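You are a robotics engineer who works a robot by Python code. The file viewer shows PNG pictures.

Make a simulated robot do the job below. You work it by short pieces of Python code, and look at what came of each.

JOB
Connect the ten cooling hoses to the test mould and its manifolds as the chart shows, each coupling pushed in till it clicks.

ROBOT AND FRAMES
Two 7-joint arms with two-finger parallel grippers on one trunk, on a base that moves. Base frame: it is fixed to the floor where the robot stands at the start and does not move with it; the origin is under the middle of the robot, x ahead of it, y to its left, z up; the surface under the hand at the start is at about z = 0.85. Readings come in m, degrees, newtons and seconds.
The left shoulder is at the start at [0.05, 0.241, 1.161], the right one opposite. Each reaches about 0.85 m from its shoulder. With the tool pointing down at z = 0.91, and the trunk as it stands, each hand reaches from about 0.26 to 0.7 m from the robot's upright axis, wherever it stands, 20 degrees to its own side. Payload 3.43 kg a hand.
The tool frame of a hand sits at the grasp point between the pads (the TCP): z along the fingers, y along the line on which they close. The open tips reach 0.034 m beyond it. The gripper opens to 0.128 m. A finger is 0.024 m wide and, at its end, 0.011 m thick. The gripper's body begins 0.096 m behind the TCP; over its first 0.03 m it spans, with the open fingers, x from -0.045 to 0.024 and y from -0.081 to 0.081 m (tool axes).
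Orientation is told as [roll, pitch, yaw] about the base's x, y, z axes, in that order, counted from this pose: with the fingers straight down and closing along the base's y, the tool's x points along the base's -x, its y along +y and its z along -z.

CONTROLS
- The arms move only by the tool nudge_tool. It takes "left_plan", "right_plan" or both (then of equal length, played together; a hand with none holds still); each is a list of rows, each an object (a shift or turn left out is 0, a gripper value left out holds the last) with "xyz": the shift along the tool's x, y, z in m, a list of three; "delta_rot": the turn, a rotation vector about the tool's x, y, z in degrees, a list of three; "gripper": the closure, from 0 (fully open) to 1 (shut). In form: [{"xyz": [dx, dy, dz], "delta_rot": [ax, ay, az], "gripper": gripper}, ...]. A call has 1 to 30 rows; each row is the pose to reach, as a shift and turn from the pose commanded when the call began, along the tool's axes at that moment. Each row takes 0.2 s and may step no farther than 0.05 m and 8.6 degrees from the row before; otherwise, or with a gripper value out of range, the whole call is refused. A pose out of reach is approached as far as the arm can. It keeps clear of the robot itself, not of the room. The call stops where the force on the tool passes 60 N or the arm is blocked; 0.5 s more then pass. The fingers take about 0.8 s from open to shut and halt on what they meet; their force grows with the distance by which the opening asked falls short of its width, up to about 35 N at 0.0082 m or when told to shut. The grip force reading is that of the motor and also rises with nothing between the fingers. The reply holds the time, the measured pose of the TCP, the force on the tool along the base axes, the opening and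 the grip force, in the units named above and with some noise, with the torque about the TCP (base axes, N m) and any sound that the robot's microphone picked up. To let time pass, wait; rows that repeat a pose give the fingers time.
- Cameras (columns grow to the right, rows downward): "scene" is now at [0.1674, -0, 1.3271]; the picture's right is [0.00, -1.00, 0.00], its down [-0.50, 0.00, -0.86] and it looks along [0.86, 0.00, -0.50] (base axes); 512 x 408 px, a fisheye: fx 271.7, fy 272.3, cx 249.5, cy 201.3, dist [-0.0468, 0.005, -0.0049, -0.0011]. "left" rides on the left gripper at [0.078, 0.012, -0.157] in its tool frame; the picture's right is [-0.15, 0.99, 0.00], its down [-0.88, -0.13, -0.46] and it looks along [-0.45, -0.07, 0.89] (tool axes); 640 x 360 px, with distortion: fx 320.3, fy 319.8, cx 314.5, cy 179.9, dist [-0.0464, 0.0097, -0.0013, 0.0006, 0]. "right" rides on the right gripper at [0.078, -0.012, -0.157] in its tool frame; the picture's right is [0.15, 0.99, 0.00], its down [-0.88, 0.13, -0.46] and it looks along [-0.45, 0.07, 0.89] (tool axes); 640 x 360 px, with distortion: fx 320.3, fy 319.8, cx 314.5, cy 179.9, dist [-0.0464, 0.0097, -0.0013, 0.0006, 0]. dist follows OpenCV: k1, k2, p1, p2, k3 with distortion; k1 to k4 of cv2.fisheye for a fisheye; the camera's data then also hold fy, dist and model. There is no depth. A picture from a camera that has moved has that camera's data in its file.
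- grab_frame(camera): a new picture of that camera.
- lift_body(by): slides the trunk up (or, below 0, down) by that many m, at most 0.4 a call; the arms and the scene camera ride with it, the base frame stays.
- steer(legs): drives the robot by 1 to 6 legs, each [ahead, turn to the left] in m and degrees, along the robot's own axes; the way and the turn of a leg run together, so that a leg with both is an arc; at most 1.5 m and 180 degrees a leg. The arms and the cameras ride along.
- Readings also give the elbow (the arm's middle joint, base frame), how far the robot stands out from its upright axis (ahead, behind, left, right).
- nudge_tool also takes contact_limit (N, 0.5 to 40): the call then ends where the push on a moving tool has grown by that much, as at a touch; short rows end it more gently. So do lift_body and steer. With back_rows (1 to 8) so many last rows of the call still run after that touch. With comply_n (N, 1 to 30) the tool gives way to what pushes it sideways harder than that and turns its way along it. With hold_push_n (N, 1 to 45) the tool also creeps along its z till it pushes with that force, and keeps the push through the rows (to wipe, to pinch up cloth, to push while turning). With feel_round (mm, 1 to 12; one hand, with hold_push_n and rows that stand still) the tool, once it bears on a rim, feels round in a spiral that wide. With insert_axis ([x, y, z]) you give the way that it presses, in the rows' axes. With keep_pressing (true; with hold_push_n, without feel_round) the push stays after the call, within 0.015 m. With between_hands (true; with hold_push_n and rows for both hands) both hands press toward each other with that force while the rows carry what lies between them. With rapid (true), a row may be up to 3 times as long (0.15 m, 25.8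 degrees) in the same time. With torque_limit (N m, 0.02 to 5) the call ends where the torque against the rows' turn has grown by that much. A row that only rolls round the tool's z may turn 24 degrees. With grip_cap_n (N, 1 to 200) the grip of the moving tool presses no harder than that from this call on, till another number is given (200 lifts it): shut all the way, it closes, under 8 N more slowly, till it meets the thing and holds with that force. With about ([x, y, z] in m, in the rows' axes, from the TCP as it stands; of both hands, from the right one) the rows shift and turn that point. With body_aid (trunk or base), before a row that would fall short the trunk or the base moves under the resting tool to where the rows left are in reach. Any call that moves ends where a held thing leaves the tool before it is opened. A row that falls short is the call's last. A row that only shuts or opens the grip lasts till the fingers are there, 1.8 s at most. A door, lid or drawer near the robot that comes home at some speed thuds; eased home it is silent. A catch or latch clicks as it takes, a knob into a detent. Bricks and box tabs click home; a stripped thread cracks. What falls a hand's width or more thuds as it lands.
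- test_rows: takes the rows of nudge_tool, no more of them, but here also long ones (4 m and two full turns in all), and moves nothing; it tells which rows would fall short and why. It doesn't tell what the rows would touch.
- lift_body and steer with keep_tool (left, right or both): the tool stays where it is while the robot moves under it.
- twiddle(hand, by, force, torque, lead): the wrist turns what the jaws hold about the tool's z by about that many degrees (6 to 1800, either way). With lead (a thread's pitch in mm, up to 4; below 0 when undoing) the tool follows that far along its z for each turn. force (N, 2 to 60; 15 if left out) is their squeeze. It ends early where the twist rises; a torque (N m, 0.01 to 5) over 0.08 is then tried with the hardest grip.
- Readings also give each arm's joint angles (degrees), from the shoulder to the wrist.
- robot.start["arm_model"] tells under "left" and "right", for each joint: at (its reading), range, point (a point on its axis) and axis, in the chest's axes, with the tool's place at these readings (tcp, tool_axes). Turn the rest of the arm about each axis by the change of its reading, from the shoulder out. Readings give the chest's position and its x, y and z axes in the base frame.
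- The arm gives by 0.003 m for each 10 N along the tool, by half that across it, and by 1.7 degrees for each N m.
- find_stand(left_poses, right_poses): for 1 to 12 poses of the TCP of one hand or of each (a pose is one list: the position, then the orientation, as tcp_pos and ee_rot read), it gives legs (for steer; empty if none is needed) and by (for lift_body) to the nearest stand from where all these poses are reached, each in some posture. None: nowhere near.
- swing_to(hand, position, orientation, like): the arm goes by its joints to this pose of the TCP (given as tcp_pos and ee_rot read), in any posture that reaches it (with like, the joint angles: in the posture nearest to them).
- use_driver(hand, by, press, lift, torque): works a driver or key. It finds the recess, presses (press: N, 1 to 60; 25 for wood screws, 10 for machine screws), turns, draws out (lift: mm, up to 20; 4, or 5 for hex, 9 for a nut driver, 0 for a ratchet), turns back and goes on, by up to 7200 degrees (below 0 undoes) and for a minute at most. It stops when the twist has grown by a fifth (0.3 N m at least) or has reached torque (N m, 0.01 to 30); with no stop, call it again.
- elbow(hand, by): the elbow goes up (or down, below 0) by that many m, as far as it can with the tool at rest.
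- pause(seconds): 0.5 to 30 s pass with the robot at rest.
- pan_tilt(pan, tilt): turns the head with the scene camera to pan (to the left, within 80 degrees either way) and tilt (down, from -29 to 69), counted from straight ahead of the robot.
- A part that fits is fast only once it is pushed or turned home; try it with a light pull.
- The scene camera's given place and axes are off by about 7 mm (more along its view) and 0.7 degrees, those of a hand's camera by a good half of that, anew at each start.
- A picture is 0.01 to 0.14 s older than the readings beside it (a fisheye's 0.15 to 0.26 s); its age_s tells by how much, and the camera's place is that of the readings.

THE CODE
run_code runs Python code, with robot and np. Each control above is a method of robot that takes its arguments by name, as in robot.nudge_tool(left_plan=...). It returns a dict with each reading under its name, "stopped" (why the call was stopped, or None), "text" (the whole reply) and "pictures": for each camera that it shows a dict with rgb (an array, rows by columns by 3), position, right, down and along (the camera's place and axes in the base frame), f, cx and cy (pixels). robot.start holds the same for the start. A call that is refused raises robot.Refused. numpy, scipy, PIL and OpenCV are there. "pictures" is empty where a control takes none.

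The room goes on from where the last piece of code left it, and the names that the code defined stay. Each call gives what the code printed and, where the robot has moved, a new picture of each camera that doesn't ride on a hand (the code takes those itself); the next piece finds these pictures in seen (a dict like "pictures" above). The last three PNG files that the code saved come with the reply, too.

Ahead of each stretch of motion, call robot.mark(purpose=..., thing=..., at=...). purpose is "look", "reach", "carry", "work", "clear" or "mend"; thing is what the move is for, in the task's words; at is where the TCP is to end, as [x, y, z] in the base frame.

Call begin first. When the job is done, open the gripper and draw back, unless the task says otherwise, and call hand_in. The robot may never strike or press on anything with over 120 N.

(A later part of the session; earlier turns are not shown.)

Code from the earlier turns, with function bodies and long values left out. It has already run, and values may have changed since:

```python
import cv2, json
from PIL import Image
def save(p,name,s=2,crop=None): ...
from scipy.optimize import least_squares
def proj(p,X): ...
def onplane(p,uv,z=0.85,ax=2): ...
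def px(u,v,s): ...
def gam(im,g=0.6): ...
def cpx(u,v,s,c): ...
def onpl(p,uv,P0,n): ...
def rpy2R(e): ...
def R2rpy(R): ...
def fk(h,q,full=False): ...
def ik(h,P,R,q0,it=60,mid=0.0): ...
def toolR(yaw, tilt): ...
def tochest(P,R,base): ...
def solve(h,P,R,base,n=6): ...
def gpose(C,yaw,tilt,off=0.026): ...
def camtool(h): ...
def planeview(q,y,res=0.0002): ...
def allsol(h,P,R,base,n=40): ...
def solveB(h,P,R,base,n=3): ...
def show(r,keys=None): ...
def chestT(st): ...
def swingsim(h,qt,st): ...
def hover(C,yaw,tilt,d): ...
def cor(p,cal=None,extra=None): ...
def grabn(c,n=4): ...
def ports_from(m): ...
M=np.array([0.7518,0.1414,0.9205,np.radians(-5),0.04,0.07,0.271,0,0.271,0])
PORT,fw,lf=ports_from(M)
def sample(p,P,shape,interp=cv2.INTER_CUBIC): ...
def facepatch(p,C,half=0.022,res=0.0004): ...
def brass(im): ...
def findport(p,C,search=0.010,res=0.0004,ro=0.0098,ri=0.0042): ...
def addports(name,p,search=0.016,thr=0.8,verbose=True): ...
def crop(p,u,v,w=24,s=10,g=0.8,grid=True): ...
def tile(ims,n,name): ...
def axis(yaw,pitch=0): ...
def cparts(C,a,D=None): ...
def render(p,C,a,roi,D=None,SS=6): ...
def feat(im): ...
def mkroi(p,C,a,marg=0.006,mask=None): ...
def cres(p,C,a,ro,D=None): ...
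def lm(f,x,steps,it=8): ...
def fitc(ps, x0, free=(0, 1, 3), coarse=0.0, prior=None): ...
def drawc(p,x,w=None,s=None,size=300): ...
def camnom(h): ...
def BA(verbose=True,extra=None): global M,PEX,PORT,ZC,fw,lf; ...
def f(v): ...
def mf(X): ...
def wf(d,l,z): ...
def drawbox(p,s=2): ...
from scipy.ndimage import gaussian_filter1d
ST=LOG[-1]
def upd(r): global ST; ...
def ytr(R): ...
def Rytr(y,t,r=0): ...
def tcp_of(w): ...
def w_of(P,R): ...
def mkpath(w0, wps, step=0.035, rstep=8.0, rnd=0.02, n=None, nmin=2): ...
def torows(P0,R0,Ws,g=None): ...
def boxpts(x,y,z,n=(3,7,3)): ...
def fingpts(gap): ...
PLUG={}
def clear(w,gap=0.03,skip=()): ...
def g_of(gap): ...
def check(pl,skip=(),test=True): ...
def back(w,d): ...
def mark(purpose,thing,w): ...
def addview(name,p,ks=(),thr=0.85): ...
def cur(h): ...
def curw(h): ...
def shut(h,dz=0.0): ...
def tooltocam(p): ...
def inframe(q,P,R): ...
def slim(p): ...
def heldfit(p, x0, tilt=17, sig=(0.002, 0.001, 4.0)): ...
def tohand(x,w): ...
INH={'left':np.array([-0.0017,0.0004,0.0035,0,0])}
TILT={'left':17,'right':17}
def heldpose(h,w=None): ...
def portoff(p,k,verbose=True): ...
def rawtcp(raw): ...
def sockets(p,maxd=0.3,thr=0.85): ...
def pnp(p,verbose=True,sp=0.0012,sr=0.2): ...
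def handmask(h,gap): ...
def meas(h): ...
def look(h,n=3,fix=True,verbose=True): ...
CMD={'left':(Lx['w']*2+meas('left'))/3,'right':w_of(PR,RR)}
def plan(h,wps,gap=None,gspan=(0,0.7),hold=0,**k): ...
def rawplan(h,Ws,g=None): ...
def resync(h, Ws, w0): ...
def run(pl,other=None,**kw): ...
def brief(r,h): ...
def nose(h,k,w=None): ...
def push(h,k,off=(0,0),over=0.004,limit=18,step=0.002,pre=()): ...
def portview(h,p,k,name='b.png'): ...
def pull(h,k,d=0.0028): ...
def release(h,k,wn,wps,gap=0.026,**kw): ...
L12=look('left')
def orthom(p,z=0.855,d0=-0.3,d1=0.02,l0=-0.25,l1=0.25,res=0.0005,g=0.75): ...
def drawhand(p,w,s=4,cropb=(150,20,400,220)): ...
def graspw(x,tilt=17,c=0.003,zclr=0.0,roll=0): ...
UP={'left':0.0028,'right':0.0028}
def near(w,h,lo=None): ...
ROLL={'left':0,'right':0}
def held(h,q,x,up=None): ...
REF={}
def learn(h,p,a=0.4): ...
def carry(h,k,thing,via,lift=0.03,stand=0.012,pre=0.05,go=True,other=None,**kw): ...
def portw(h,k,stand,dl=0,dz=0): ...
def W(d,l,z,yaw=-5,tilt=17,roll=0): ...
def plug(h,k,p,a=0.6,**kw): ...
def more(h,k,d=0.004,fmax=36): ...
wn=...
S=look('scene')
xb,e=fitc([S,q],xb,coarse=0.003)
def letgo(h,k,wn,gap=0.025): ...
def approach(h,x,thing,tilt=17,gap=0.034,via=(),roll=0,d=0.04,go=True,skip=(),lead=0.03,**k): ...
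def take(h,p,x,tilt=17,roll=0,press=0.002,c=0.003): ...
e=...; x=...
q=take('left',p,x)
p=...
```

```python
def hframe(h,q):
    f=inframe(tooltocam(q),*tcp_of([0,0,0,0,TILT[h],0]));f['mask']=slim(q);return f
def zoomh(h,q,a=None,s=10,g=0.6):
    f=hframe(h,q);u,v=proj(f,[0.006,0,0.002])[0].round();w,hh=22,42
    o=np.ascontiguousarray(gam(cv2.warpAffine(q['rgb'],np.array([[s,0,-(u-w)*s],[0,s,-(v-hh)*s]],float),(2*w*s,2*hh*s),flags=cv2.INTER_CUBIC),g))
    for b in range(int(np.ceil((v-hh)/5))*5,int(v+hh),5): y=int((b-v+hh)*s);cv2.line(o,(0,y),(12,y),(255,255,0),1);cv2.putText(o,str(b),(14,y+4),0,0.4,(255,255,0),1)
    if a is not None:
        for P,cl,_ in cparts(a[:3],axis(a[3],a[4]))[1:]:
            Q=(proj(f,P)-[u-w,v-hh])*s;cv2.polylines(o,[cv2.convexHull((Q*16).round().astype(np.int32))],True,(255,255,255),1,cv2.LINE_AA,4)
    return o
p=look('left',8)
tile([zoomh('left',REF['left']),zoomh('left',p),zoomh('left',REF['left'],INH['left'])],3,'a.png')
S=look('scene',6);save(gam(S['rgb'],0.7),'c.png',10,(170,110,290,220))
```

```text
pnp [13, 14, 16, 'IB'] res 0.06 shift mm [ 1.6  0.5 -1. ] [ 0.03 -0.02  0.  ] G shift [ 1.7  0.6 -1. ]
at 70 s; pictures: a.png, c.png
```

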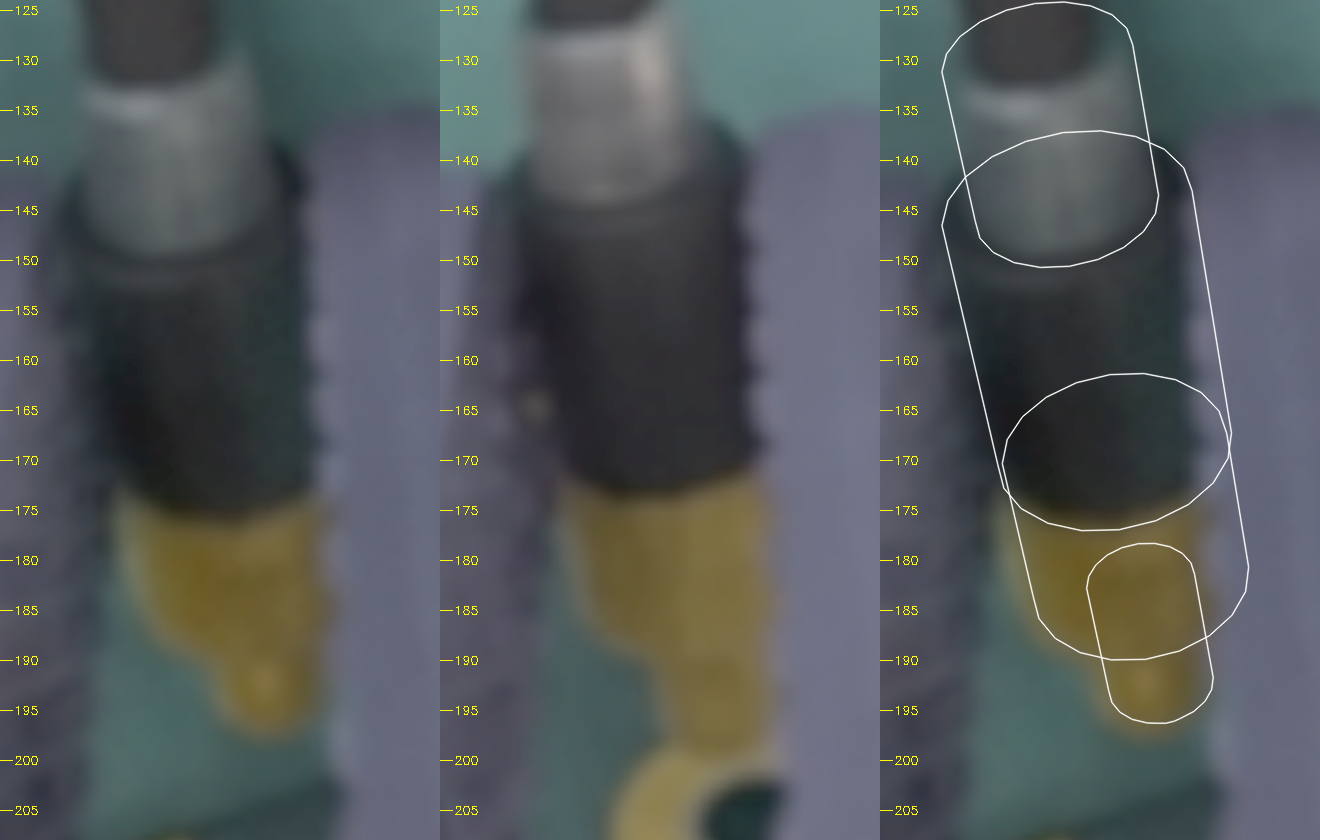

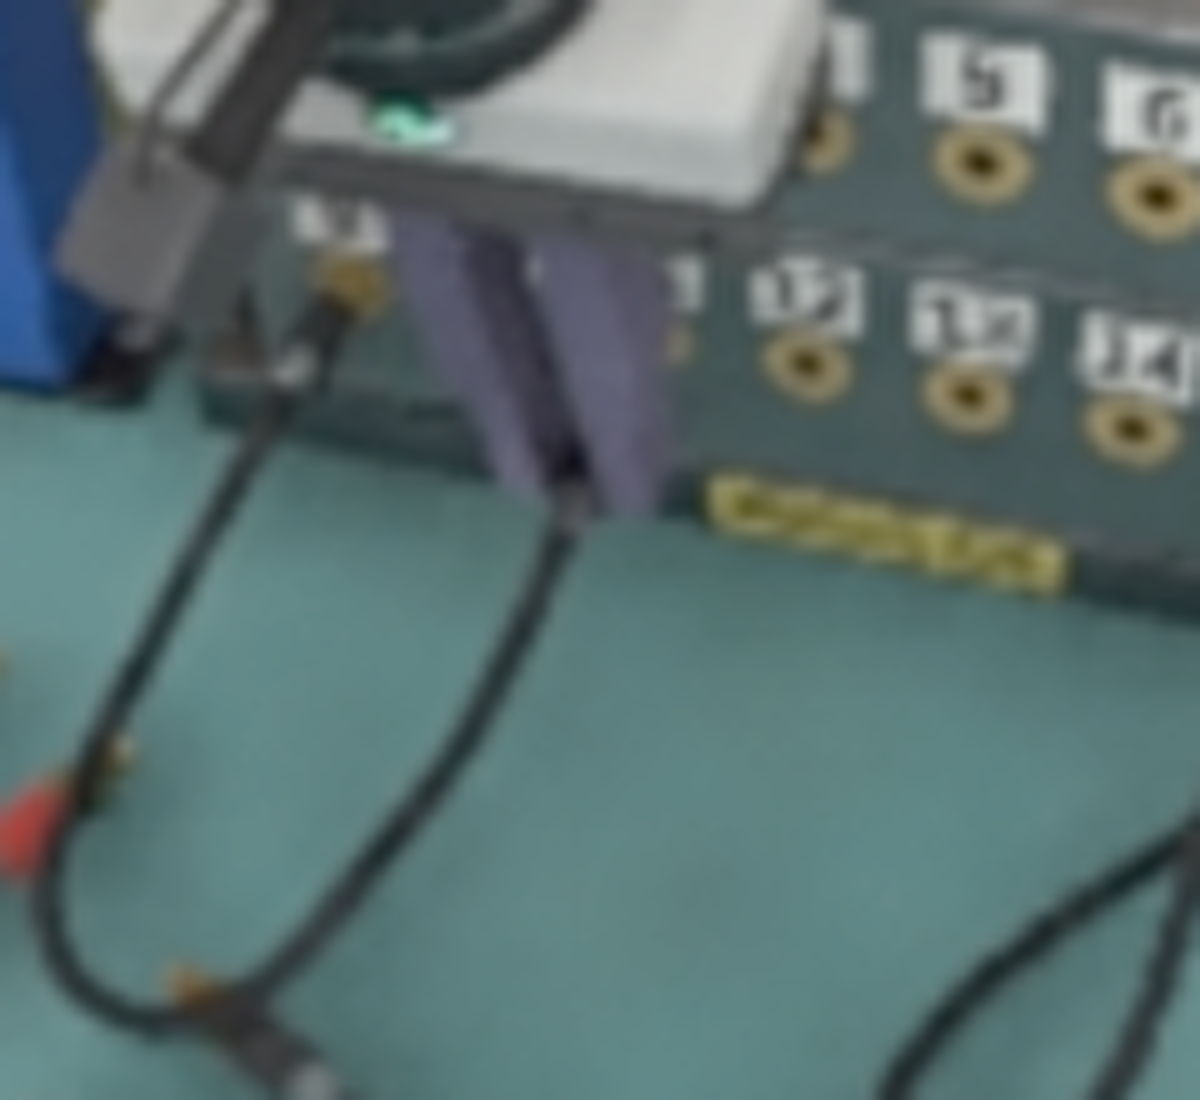

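```python
def toppts(a,sr):
    ax=axis(a[3],a[4]);up=np.cross(ax,[0,1,0]);up=up/np.linalg.norm(up)*np.sign(up[2])
    return np.array([a[:3]+s*ax+r_*up for s,r_ in sr])
SR=[(-0.0204,0.0038),(-0.0095,0.0055),(0.010,0.0075)]
def edges(h,q,a):
    f=hframe(h,q);U=proj(f,toppts(a,SR));cen=proj(f,toppts(a,[(-0.03,0.004),(0.03,0.005)]))
    v=np.arange(U[0,1]-14,U[2,1]+12,0.1);u=np.interp(v,cen[:,1],cen[:,0])
    pr=np.mean([cv2.remap(q['rgb'].astype(np.float32),(u+du).astype(np.float32)[None],v.astype(np.float32)[None],cv2.INTER_CUBIC)[0] for du in(-2,-1,0,1,2)],0)
    grey=np.log(pr.min(1)+10);br=np.log(pr[:,1]+10)-np.log(pr[:,2]+10)
    dg=gaussian_filter1d(grey,6,order=1);db=gaussian_filter1d(br,6,order=1)
    def pk(sig,c,w): m=np.abs(v-c)<w;return v[m][sig[m].argmax()]
    e0=pk(dg,U[0,1],11);e1=pk(-dg,e0+17.3,3.5);e2=pk(db,U[2,1],10)
    return np.array([e0,e1,e2]),U[:,1]
def slip(h,q,apply=False):
    a0=INH0[h];e0,m0=edges(h,REF[h],a0);e1,_=edges(h,q,INH[h]);f=hframe(h,q)
    def res(v):
        a=a0+[v[0],0,v[1],0,v[2]];return np.r_[(proj(f,toppts(a,SR))[:,1]-m0-(e1-e0))/[0.25,0.5,0.25],v[0]/0.0004,v[1]/0.003,v[2]/10]
    s=least_squares(res,np.zeros(3),x_scale=[0.001,0.001,1]);a=a0+[s.x[0],0,s.x[1],0,s.x[2]]
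    print('   edges',e0.round(1),'model',m0.round(1),'shift',(e1-e0).round(1),'-> along,up mm',(s.x[:2]*1000).round(1),'pitch %.1f'%s.x[2])
    if apply: INH[h]=a
    return a,np.abs(e1-e0).max()
INH0={'left':INH['left'].copy()}
a,_=slip('left',p);print(a)
tile([zoomh('left',p),zoomh('left',p,a)],2,'a.png')
```

```text
edges [132.8 149.  175.5] model [133.7 150.6 176.9] shift [-5.8 -4.9 -2.9] -> along,up mm [-0.1 -2.7] pitch 6.8
[-0.0018  0.0003 -0.0008  0.      6.7693]
at 70 s; pictures: a.png
```

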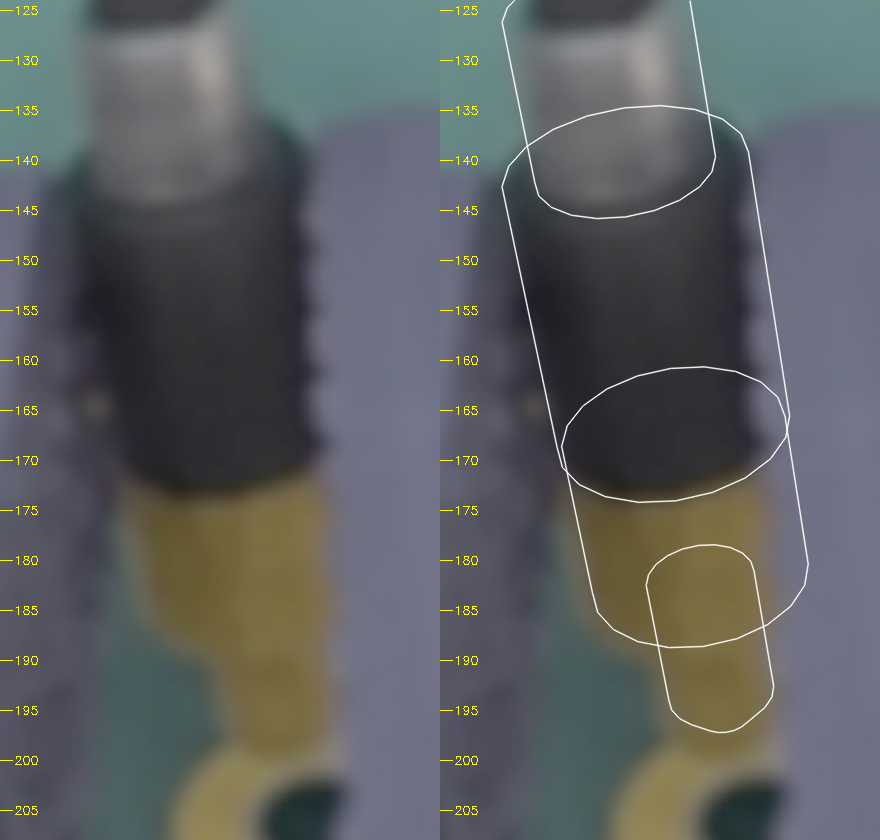

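```python
INH['left']=a
def portw(h,k,stand,dl=0,dz=0):
    i=INH[h];C=PORT[k]-(0.034+stand)*fw+dl*lf+[0,0,dz];Y=np.degrees(M[3]);t=TILT[h]-i[4]
    Rh=Rytr(Y,t,ROLLP[h])@Rytr(0,TILT[h]).T
    return np.r_[C-Rh@i[:3],Y,t,ROLLP[h]]
ROLLP={'left':0,'right':0}
def push(h,k,off=(0,0),to=0.020,limit=26,step=0.002,pre=()):
    Ws=list(pre);s=-nose(h,k,Ws[-1] if Ws else CMD[h])[0]
    while s>-to+1e-6:
        s=max(s-(0.004 if s>0.0075 else step),-to);Ws.append(portw(h,k,s,*off))
    r=run(rawplan(h,Ws+[Ws[-1]]),contact_limit=limit);print('   nose vs socket mm',(nose(h,k)*1000).round(1),'torque',r[h+'_torque']);return r
def snapped(r): return 'snap' in r['text'] or 'click' in r['text']
def finish(h,k,r):
    ok=snapped(r)
    if not ok and nose(h,k)[0]>0.005: ok=more(h,k)
    if not ok:
        q=look(h);portview(h,q,k);print('NO CLICK');return None
    F,wn=pull(h,k,0.0038);q=look(h);portview(h,q,k);n=nose(h,k,q['w']);LAST[h]=q
    if F>2 and n[0]>0.009: return wn
    print('PULL DOUBTFUL');return None
LAST={}
def plug(h,k,p,a=0.6,gentle=False):
    learn(h,p,a);mark('work','push coupling into socket %s'%k,portw(h,k,-0.012))
    if gentle:
        pre=list(mkpath(CMD[h],[portw(h,k,0.005)],step=0.004,rstep=3))
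        r=push(h,k,to=0.006,limit=7,pre=pre)
        if r['stopped'] and nose(h,k)[0]<0.004:
            q=look(h);portview(h,q,k);print('RIM');return None
    return finish(h,k,push(h,k))
print(portw('left',11,0.005),clear(portw('left',11,-0.012),0.015))
wn=plug('left',11,p,gentle=True);print(wn)
```

```text
[ 0.7178  0.2023  0.9168 -5.0157 10.2307  0.    ] (0.0078, 'mould')
left t 72.9 | G [0.7261 0.2024 0.9157] [-4.8  9.8 -0. ] err mm [-2.6  1.1 -1.1] [ 0.2 -0.5 -0. ] F dlz [-5.  -0.1 -2.2] gap 0.015 35.0 q [94, 21, -105, 65, 93, -72, 38] elb z 1.23
   nose vs socket mm [ 3.3  1.  -1.3] torque [0.02, 0.18, -0.05]
left t 74.7 | G [0.734  0.2012 0.9169] [-4.8  8.7  0.3] err mm [-8.7  1.1  0.1] [ 0.2 -1.5  0.3] F dlz [-15.8   1.4   0.4] gap 0.015 35.2 q [93, 18, -104, 59, 94, -73, 35] elb z 1.23
    ['heard: snap']
   nose vs socket mm [11.2  0.5 -0.7] torque [0.04, 0.52, 0.0]
left t 75.5 | G [0.7335 0.2018 0.916 ] [-4.7 10.6  0.1] err mm [ 3.3  0.6 -0.8] [0.3 0.4 0.1] F dlz [ 8.   0.  -4.2] gap 0.015 34.6 q [94, 20, -104, 64, 92, -71, 38] elb z 1.23
   pull 8.0 N, nose [10.7  1.1 -0.5]
pnp [13, 14, 16] res 0.06 shift mm [-0.  -1.3 -0.4] [ 0.04  0.01 -0.03] G shift [-0.1 -1.3 -0.4]
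   by picture: nose vs socket mm [11.8  0.3 -1. ] angles [ 0.3 -6.2  0.1]
[ 0.734   0.2009  0.9168 -5.0157 10.2307  0.    ]
at 75 s; pictures: scene, b.png
```

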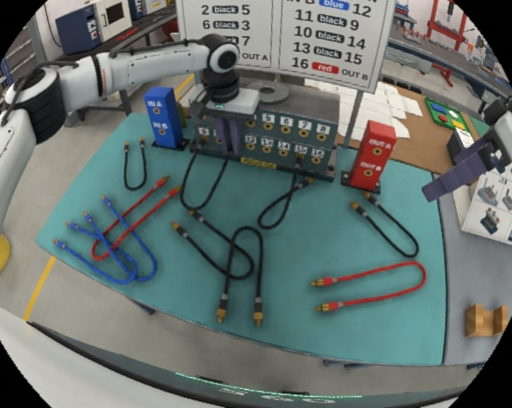

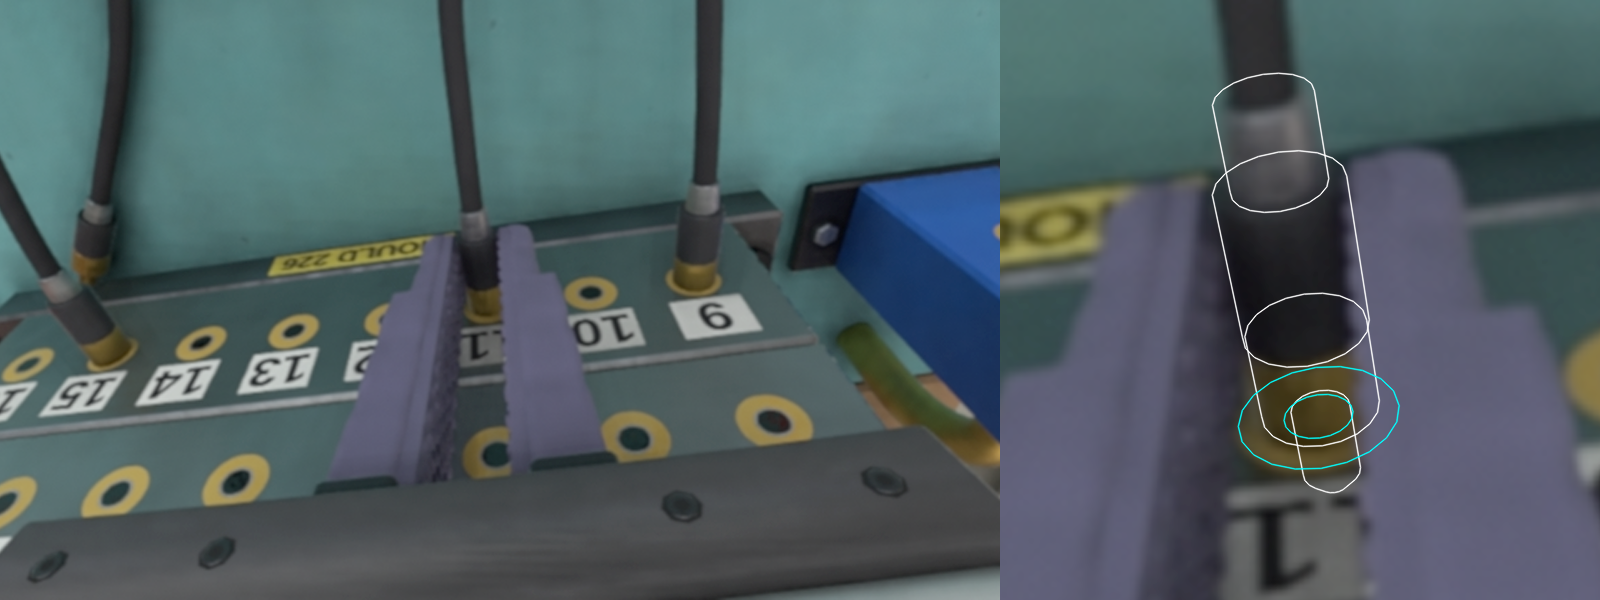

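```python
from scipy.interpolate import CubicSpline
def hoseness(p,col):
    im=p['rgb'].astype(np.float32)+6;r_,g_,b_=im[...,0],im[...,1],im[...,2]
    if col=='k': f=np.clip(1-(np.log((g_+b_)/2/r_))/0.35,0,1)*np.clip((120-im.mean(-1))/50,0,1)*np.clip(1-(r_-b_)/20,0,1)
    if col=='r': f=np.clip(np.log(r_/g_)+0.3,0,1.2)
    if col=='b': f=np.clip(np.log(b_/g_)/0.5,0,1)
    if 'mask' in p: f=np.where(p['mask'],np.nan,f)
    return f.astype(np.float32)
def track(ps,ctrl,col='k',wins=(0.012,0.007,0.006,0.006),fixed=()):
    X=np.array(ctrl,float);n=len(X);t=np.linspace(0,n-1,(n-1)*5+1);B=CubicSpline(np.arange(n),np.eye(n),bc_type='natural')(t);Fs=[hoseness(p,col) for p in ps];X0=X.copy()
    for win in wins:
        C=B@X;ob=[]
        for p,F in zip(ps,Fs):
            U=proj(p,C);T=np.gradient(U,axis=0);T/=np.linalg.norm(T,axis=1,keepdims=True)+1e-9;N=T[:,::-1]*[1,-1]
            sc=p['f']/np.linalg.norm(C-p['position'],axis=1);o=np.linspace(-1,1,41)*(win+0.004)
            Q=U[:,None]+N[:,None]*(o[None]*sc[:,None])[...,None]
            V=cv2.remap(F,Q[...,0].astype(np.float32),Q[...,1].astype(np.float32),cv2.INTER_LINEAR,borderValue=np.nan)
            ok=~np.isnan(V).any(1)&((C-p['position'])@p['along']>0.05);V=np.nan_to_num(V);k_=np.abs(o[:,None]-o[None])<0.004;k_=k_/k_.sum(0).max()
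            sm=V@k_;j=(sm-0.15*(o/win)**2).argmax(1);wg_=V*(np.abs(o[None]-o[j][:,None])<0.0055);cen=(wg_*o).sum(1)/(wg_.sum(1)+1e-9)
            ok&=sm[np.arange(len(j)),j]>0.35;ob.append((p,U+N*(cen*sc)[:,None],N,ok,sc))
        def f(v):
            Xv=v.reshape(n,3);C=B@Xv;r_=[(((proj(p,C)-U)*N).sum(1)/sc/0.0007)[ok] for p,U,N,ok,sc in ob]
            r_+=[np.diff(Xv[:,2],2)/0.003,np.minimum(Xv[:,2]-0.8555,0)/0.0005,((Xv-X0)/0.012).ravel()]+[(Xv[i]-X0[i])/0.0007 for i in fixed]
            return np.concatenate(r_)
        X=least_squares(f,X.ravel(),x_scale=0.001,loss='soft_l1',max_nfev=8).x.reshape(n,3)
    return X,B@X
def drawcurve(p,C,s=2,size=None):
    im=np.ascontiguousarray(cv2.resize(gam(p['rgb'],0.75),None,fx=s,fy=s,interpolation=cv2.INTER_CUBIC))
    for c_ in (C if isinstance(C,list) else [C]): cv2.polylines(im,[(((proj(p,c_)+0.5)*s-0.5)*16).round().astype(np.int32)],False,(255,255,0),1,cv2.LINE_AA,4)
    return im
S=look('scene',6)
ctrl=[wf(*v) for v in [(-0.043,-0.1,0.916),(-0.08,-0.1,0.908),(-0.12,-0.098,0.895),(-0.16,-0.096,0.88),(-0.187,-0.082,0.872),(-0.185,-0.057,0.868),(-0.16,-0.046,0.865),(-0.13,-0.052,0.862),(-0.10,-0.068,0.86),(-0.075,-0.085,0.859),(-0.048,-0.108,0.859)]]
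X,C=track([S,L12,p,LAST['left']],ctrl,fixed=(0,));print(mf(X))
Image.fromarray(drawcurve(L12,C)).save('a.png');Image.fromarray(drawcurve(S,C,5)[600:1300,700:1800]).save('b.png');Image.fromarray(drawcurve(LAST['left'],C)).save('c.png')
```

```text
[[-0.0431 -0.0999  0.9164]
 [-0.0817 -0.1022  0.9073]
 [-0.1272 -0.098   0.8987]
 [-0.1598 -0.0945  0.8886]
 [-0.1812 -0.081   0.879 ]
 [-0.1819 -0.0571  0.8705]
 [-0.1612 -0.0466  0.8636]
 [-0.1321 -0.0534  0.8584]
 [-0.1011 -0.0701  0.8563]
 [-0.0735 -0.0907  0.8554]
 [-0.0542 -0.1052  0.858 ]]
at 75 s; pictures: a.png, b.png, c.png
```

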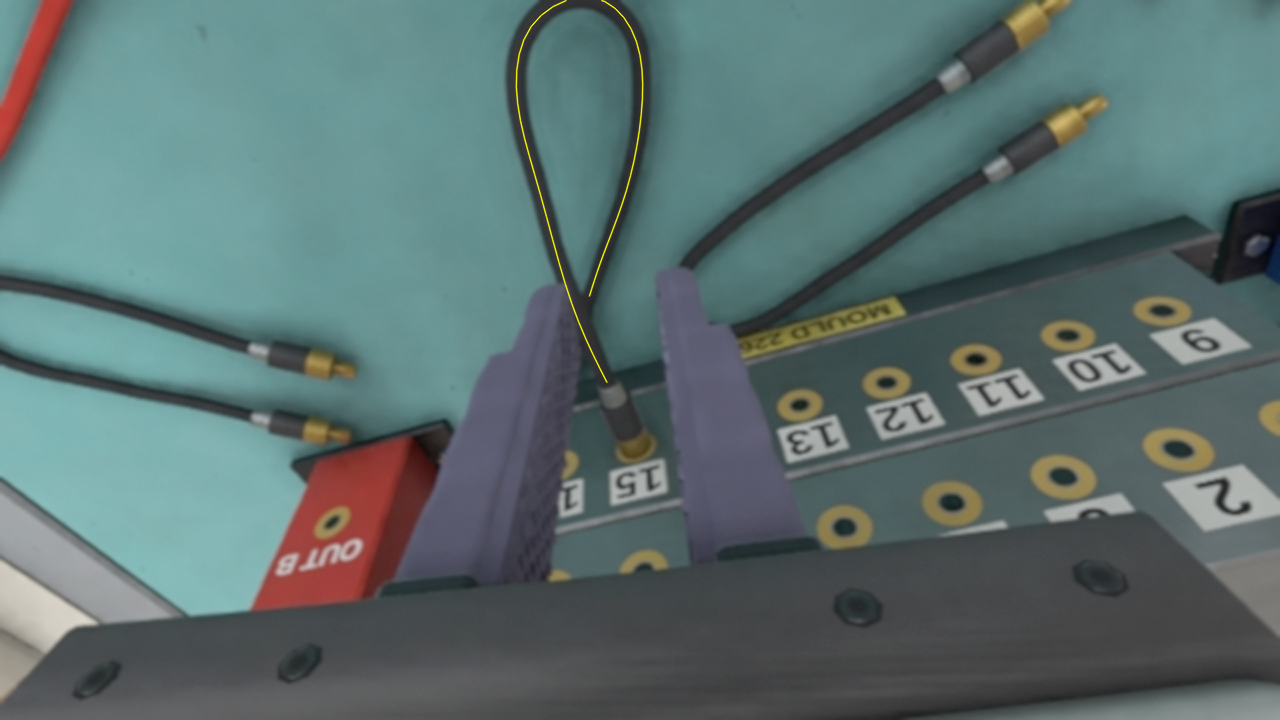

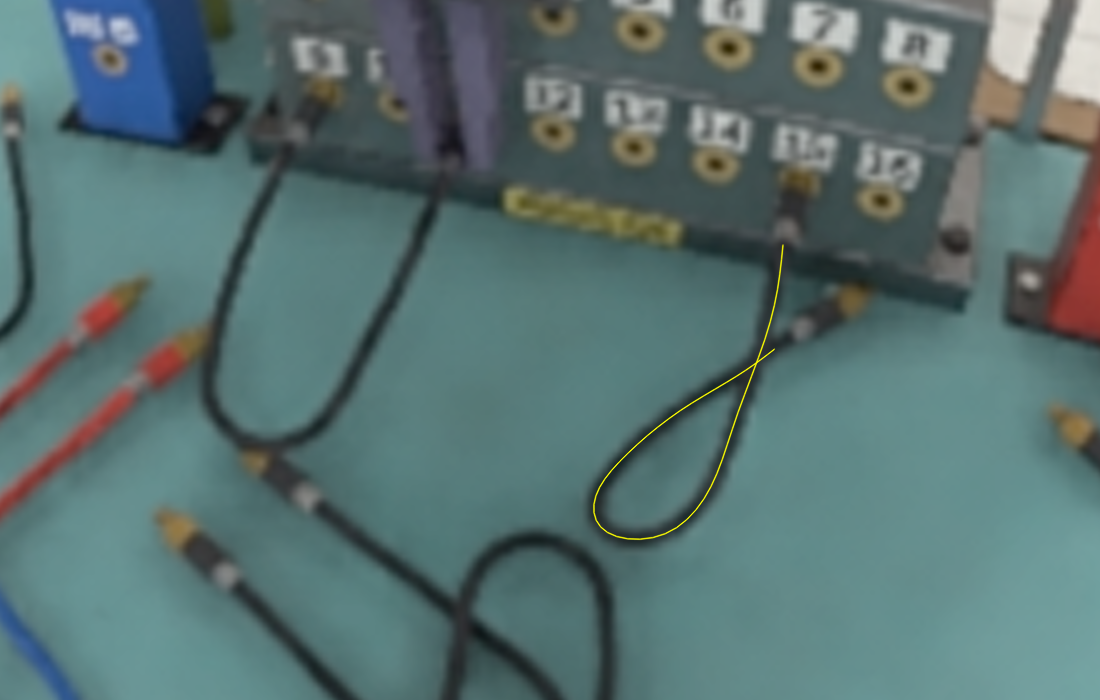

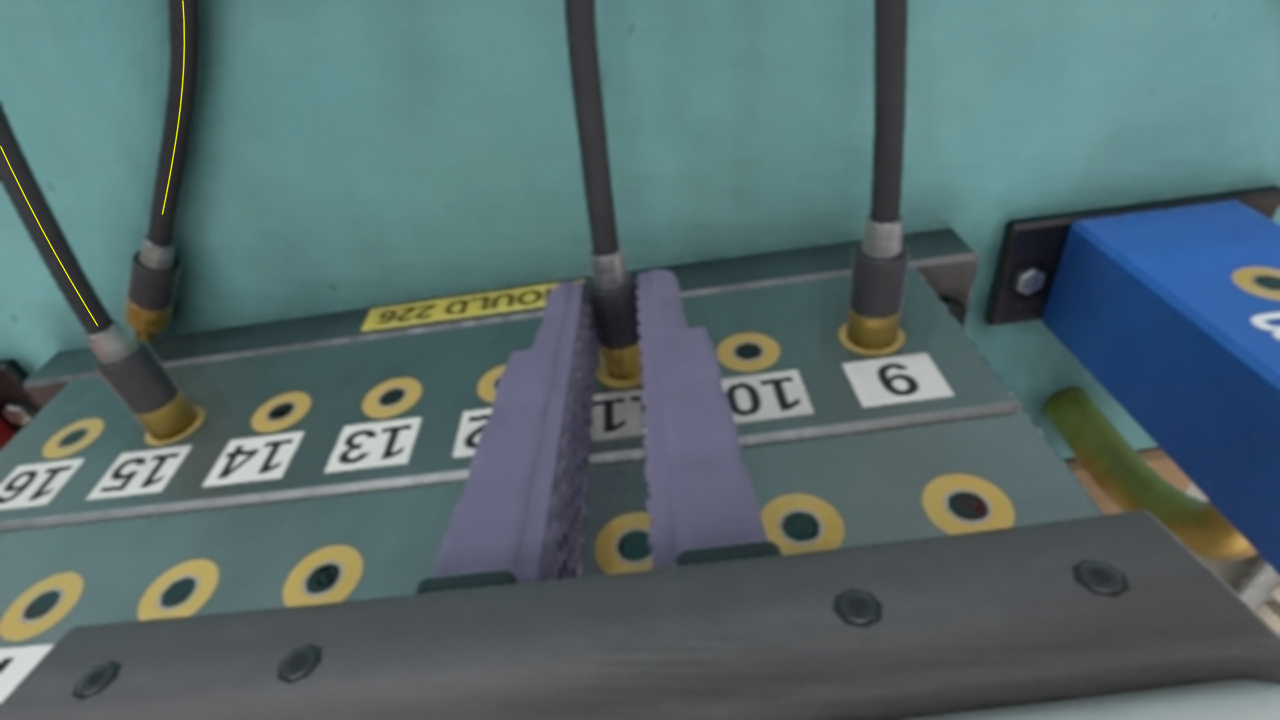

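```python
letgo('left',11,wn)
wh=W(-0.106,-0.067,0.8572,-37,17);wd=W(-0.135,-0.018,0.8585,-3,17)
pl=plan('left',[back(wn,0.04),back(wh,0.09),back(wh,0.01),wh],gap=0.022,gspan=(0.4,0.7),hold=1,rnd=0.015);c=check(pl,skip=(11,))
mark('reach','free leg of the hose from socket 15',wh);r=run(pl)
r=run(rawplan('left',[wh],[g_of(0.005)]))
if r['left_finger_gap']>0.0058:
    pl=plan('left',[(wh+wd)/2+np.r_[-0.005*fw+[0,0,0.014],0,0,0],wd],step=0.015,rstep=6,hold=1);mark('mend','free end that slid under its own hose',wd);r=run(pl)
p=look('left');save(gam(p['rgb'],0.8),'a.png',2)
```

```text
left t 76.6 | G [0.734  0.2004 0.9185] [-4.8 10.2 -0.1] err mm [ 0.1 -0.4  1.7] [ 0.2 -0.  -0.1] F dlz [-0.7 -0.9 -0.7] gap 0.0248 0.1 q [93, 20, -104, 63, 93, -72, 37] elb z 1.23
rows 11 min clearance (0.0103, 'mould') at row 0 end (0.0278, 'h15')
  test: every row is in reach
left t 79.0 | G [0.6375 0.0816 0.858 ] [-36.9  16.7  -0.1] err mm [-0.7 -0.5  0.8] [ 0.1 -0.3 -0.1] F dlz [0.9 0.1 0.3] gap 0.0218 0.1 q [89, 20, -108, 88, 80, -58, 35] elb z 1.21
left t 79.9 | G [0.6375 0.0812 0.8581] [-36.9  16.7  -0. ] err mm [-0.6 -0.8  0.9] [ 0.1 -0.3 -0. ] F dlz [-0.2 -1.  -0.4] gap 0.0067 27.4 q [89, 20, -108, 88, 80, -58, 35] elb z 1.21
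left t 81.8 | G [0.6125 0.1341 0.8581] [-2.9 17.   0.2] err mm [-1.   0.7 -0.4] [0.1 0.  0.2] F dlz [-0.6 -0.5 -0.7] gap 0.0067 27.6 q [90, 24, -110, 100, 69, -66, 78] elb z 1.22
at 82 s; pictures: scene, a.png
```

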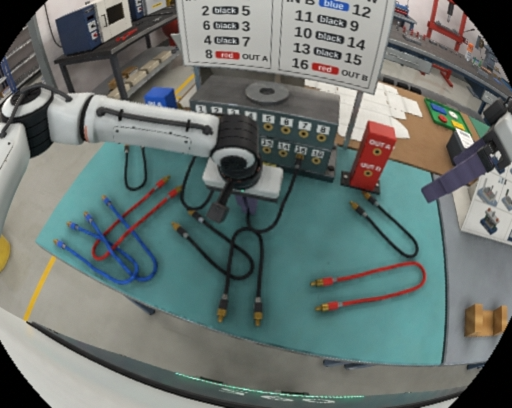

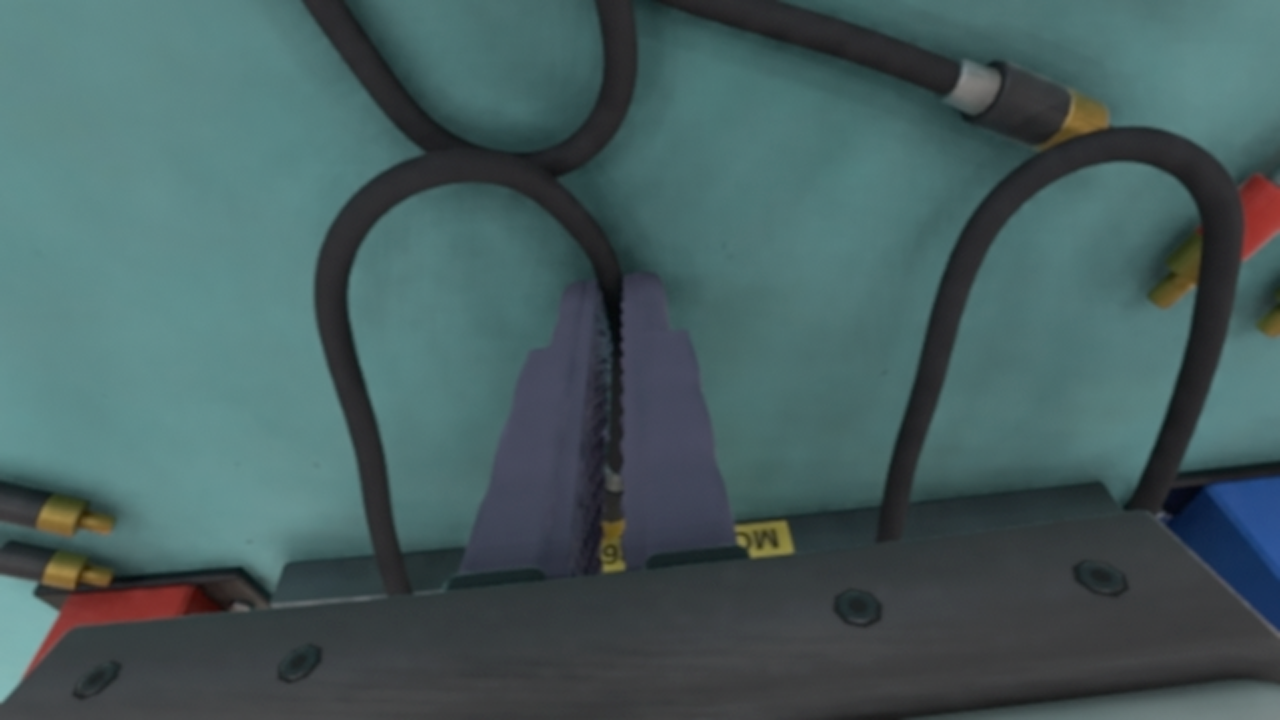

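```python
mark('clear','free leg of the hose from socket 15',wd)
r=run(rawplan('left',[wd,wd],[g_of(0.03)]*2))
q=look('left');f0=onplane(p,[px(613,483,2)],ZC+0.004)[0];x0=np.r_[f0[:2]+0.015*axis(-10)[:2],ZC,-10,0];print(mf(x0[:3]))
xb,e=fitc([q],x0,coarse=0.009);print(xb,e,mf(xb[:3]));Image.fromarray(drawc(q,xb,size=500,w=50)).save('c.png')
if e<0.45: p,x,e=approach('left',xb,'free end of the hose from socket 15',gap=0.03,lead=0,d=0.03,via=[wd+[0,0,0.02,0,0,0]])
```

```text
left t 83.0 | G [0.6125 0.1339 0.858 ] [-2.9 17.   0.2] err mm [-1.   0.6 -0.5] [ 0.1 -0.   0.2] F dlz [-0.6 -0.4  0.7] gap 0.0295 0.0 q [90, 24, -110, 100, 69, -66, 78] elb z 1.22
[[-0.0397 -0.0298  0.8595]]
[ 0.7085  0.1158  0.8595 -8.3412  0.    ] 0.4612422718267735 [[-0.0388 -0.0272  0.8595]]
at 83 s; pictures: scene, c.png
```

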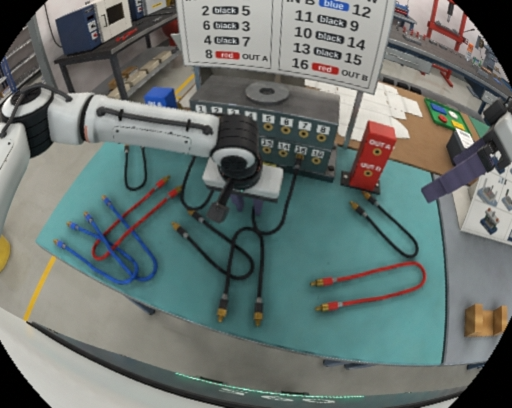

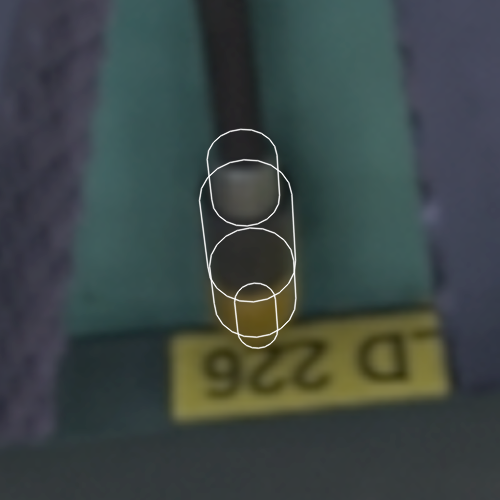

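```python
_held=held
def held(h,q,x,up=None):
    q=_held(h,q,x,up);INH0[h]=INH[h].copy();return q
def carry(h,k,thing,via,lift=0.03,stand=0.012,pre=0.05,go=True,other=None,**kw):
    ws=portw(h,k,stand);wps=([CMD[h]+[0,0,lift,0,0,0]] if lift else [])+list(via)+[portw(h,k,pre),ws]
    pl=plan(h,wps,hold=1,**kw);c=check(pl)
    if not go: return pl
    if c<0.003 or 'every row is in reach' not in pl['test']['text']: print('NOT RUN');return None
    mark('carry',thing,ws);r=run(pl);return atport(h,k)
def atport(h,k):
    p=look(h,5);a,sh=slip(h,p);p['slip']=sh;p['a']=a;portview(h,p,k);return p
p,x,e=approach('left',xb,'free end of the hose from socket 15',tilt=13,gap=0.03,lead=0,d=0.03,via=[wd+[0,0,0.02,0,0,0]])
if e<0.4 and np.linalg.norm(x[:2]-xb[:2])<0.005:
    q=take('left',p,x,tilt=13,press=0.003)
    if 0.012<ST['left_finger_gap']<0.017:
        p=carry('left',13,'black hose to socket 13',[CMD['left']+np.r_[-0.012*fw+[0,0,0.022],0,0,0]],lift=0,pre=0.032,step=0.025,rnd=0.01)
```

```text
rows 7 min clearance (0.0226, 'mould') at row 5 end (0.0226, 'mould')
  test: every row is in reach
   at grasp (0.0152, 'plate')
left t 85.2 | G [0.7051 0.1166 0.8868] [-8.3 12.9  0.2] err mm [-0.5  0.4  1.2] [ 0.1 -0.1  0.2] F dlz [ 1.3  0.7 -0.3] gap 0.0295 0.0 q [90, 14, -105, 69, 86, -68, 49] elb z 1.21
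pnp [10, 16] res 0.020000000000000004 shift mm [ 0.8  0.6 -1.8] [0.09 0.06 0.07] G shift [ 0.6  1.  -1.9]
   fit [0.7141 0.1168 0.8595 6.6677 0.    ] 0.35 moved [ 5.6  1.   0.  15.   0. ]
at 85 s; pictures: scene, a.png
```

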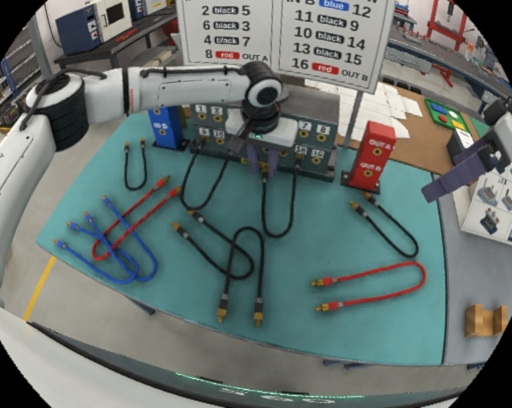

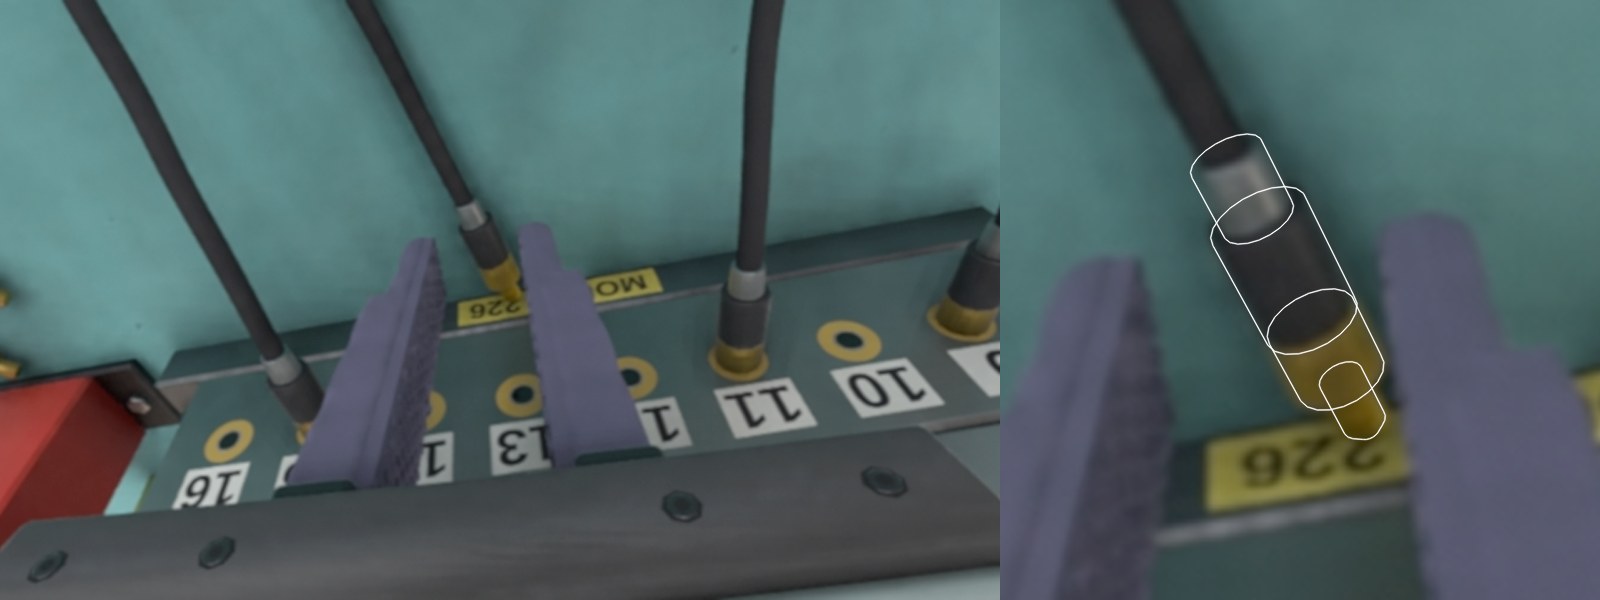

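```python
x[3]=3.0;print(clear(graspw(x,16),0.03))
q=take('left',p,x,tilt=16,press=0.003)
if 0.012<ST['left_finger_gap']<0.017:
    p=carry('left',13,'black hose to socket 13',[CMD['left']+np.r_[-0.016*fw+[0,0,0.018],0,0,0]],lift=0,pre=0.032,step=0.025,rnd=0.01)
    tile([zoomh('left',REF['left'],INH['left']),zoomh('left',p,INH['left'])],2,'a.png')
```

```text
(0.0078, 'plate')
left t 86.5 | G [0.7161 0.1178 0.8563] [ 3.  16.   0.2] err mm [-1.8  0.8  2.4] [-0.  -0.   0.2] F dlz [-0.2  0.3  3.7] gap 0.0292 0.0 q [87, 11, -107, 66, 80, -65, 62] elb z 1.20
left t 87.3 | G [0.7172 0.1179 0.8559] [ 3.  16.1  0.1] err mm [-0.7  0.9  2. ] [-0.   0.1  0.1] F dlz [-1.3 -1.3  4.1] gap 0.0146 35.1 q [87, 11, -107, 67, 80, -65, 63] elb z 1.20
   in hand [-0.0034  0.0003  0.0029  0.      0.    ] 0.27 | up by picture pose 0.0024
rows 7 min clearance (0.0127, 'plate') at row 0 end (0.0302, 'mould')
  test: every row is in reach
left t 89.0 | G [0.704  0.1223 0.9143] [-5.  16.   0.1] err mm [-1.4 -0.6  1. ] [-0.   0.   0.1] F dlz [0.1 0.2 0.4] gap 0.0146 34.8 q [94, 16, -105, 76, 83, -68, 56] elb z 1.23
pnp [10, 16] res 0.04000000000000001 shift mm [ 0.8 -0.1 -1.7] [-0.03  0.06  0.05] G shift [ 0.7 -0.1 -1.8]
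   edges [130.4 146.7 173.9] model [131.7 148.9 175.9] shift [0.2 0.1 0.1] -> along,up mm [0.  0.1] pitch -0.2
   by picture: nose vs socket mm [-12.1  -0.4  -0.1] angles [-0.1  0.1  0.1]
at 89 s; pictures: scene, b.png, a.png
```

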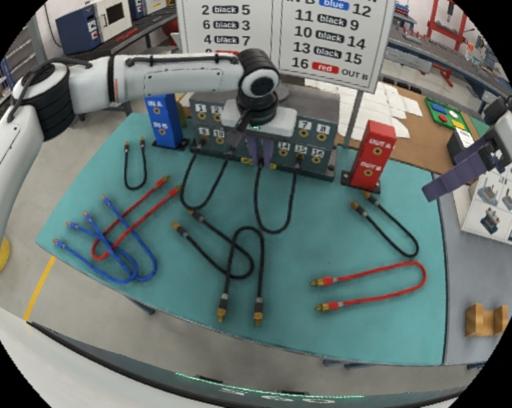

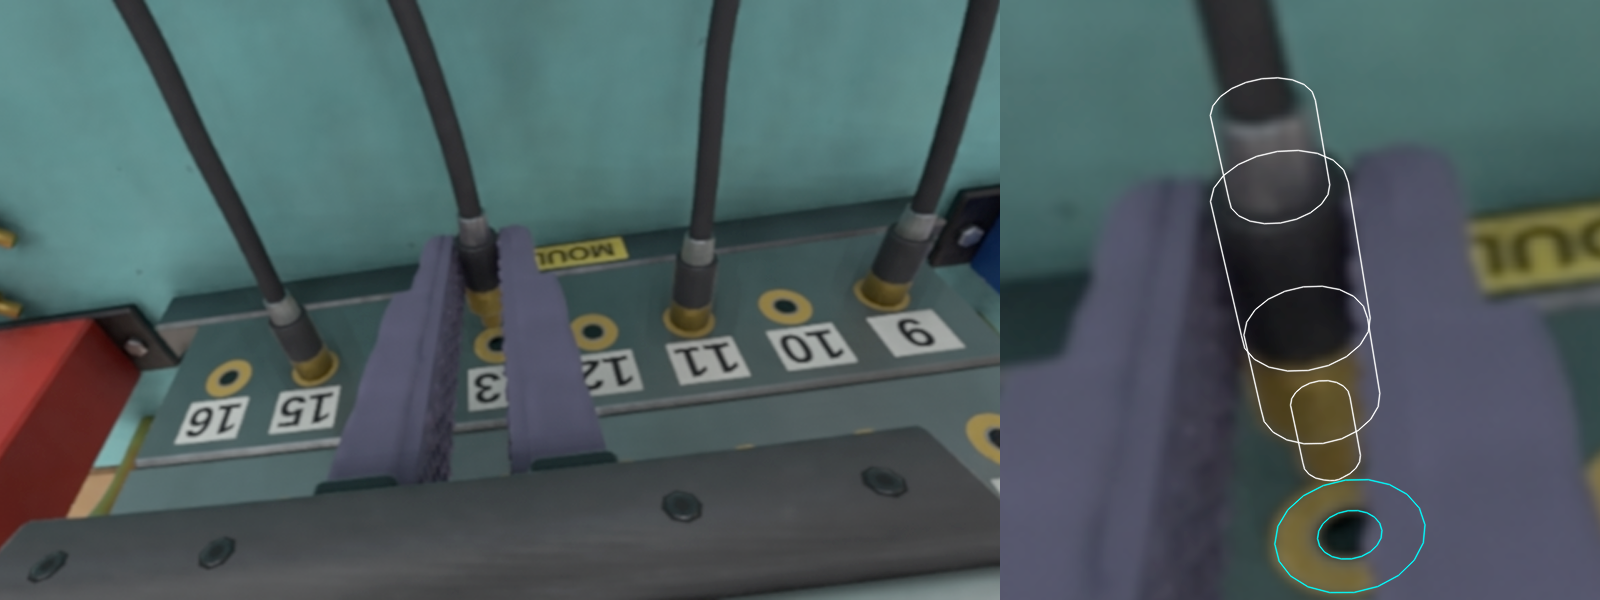

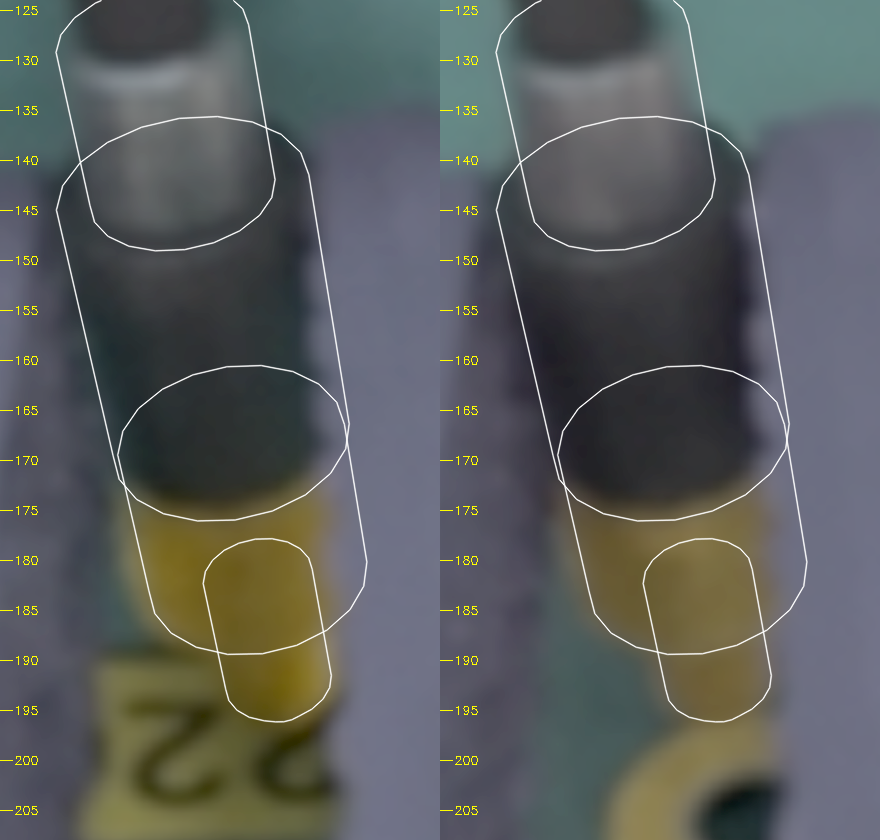

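```python
wn=plug('left',13,p);print(wn)
S=look('scene',6);save(gam(S['rgb'],0.8),'a.png',3)
```

```text
left t 92.4 | G [0.7289 0.1214 0.9142] [-5.  15.1  0.3] err mm [-8.4  1.2  0.9] [-0.  -0.9  0.3] F dlz [-13.6   3.5   1.3] gap 0.0146 34.7 q [92, 12, -103, 65, 86, -70, 49] elb z 1.22
    ['heard: snap']
   nose vs socket mm [11.6  0.5  0.4] torque [0.07, 0.31, 0.11]
left t 93.1 | G [0.7292 0.1221 0.9132] [-5.1 16.6  0.1] err mm [ 4.1  0.8 -0.1] [-0.   0.6  0.1] F dlz [ 9.4 -1.1 -4.3] gap 0.0146 35.0 q [93, 14, -105, 69, 85, -67, 52] elb z 1.23
   pull 9.4 N, nose [11.7  1.2  0.3]
pnp [10, 12, 16] res 0.06 shift mm [ 0.7 -0.4 -0.2] [-0.01 -0.04  0.06] G shift [ 0.8 -0.3 -0.1]
   by picture: nose vs socket mm [13.2  0.1 -0.1] angles [0.  0.7 0.1]
[ 0.7289  0.1209  0.9133 -5.0157 16.      0.    ]
at 93 s; pictures: scene, b.png, a.png
```

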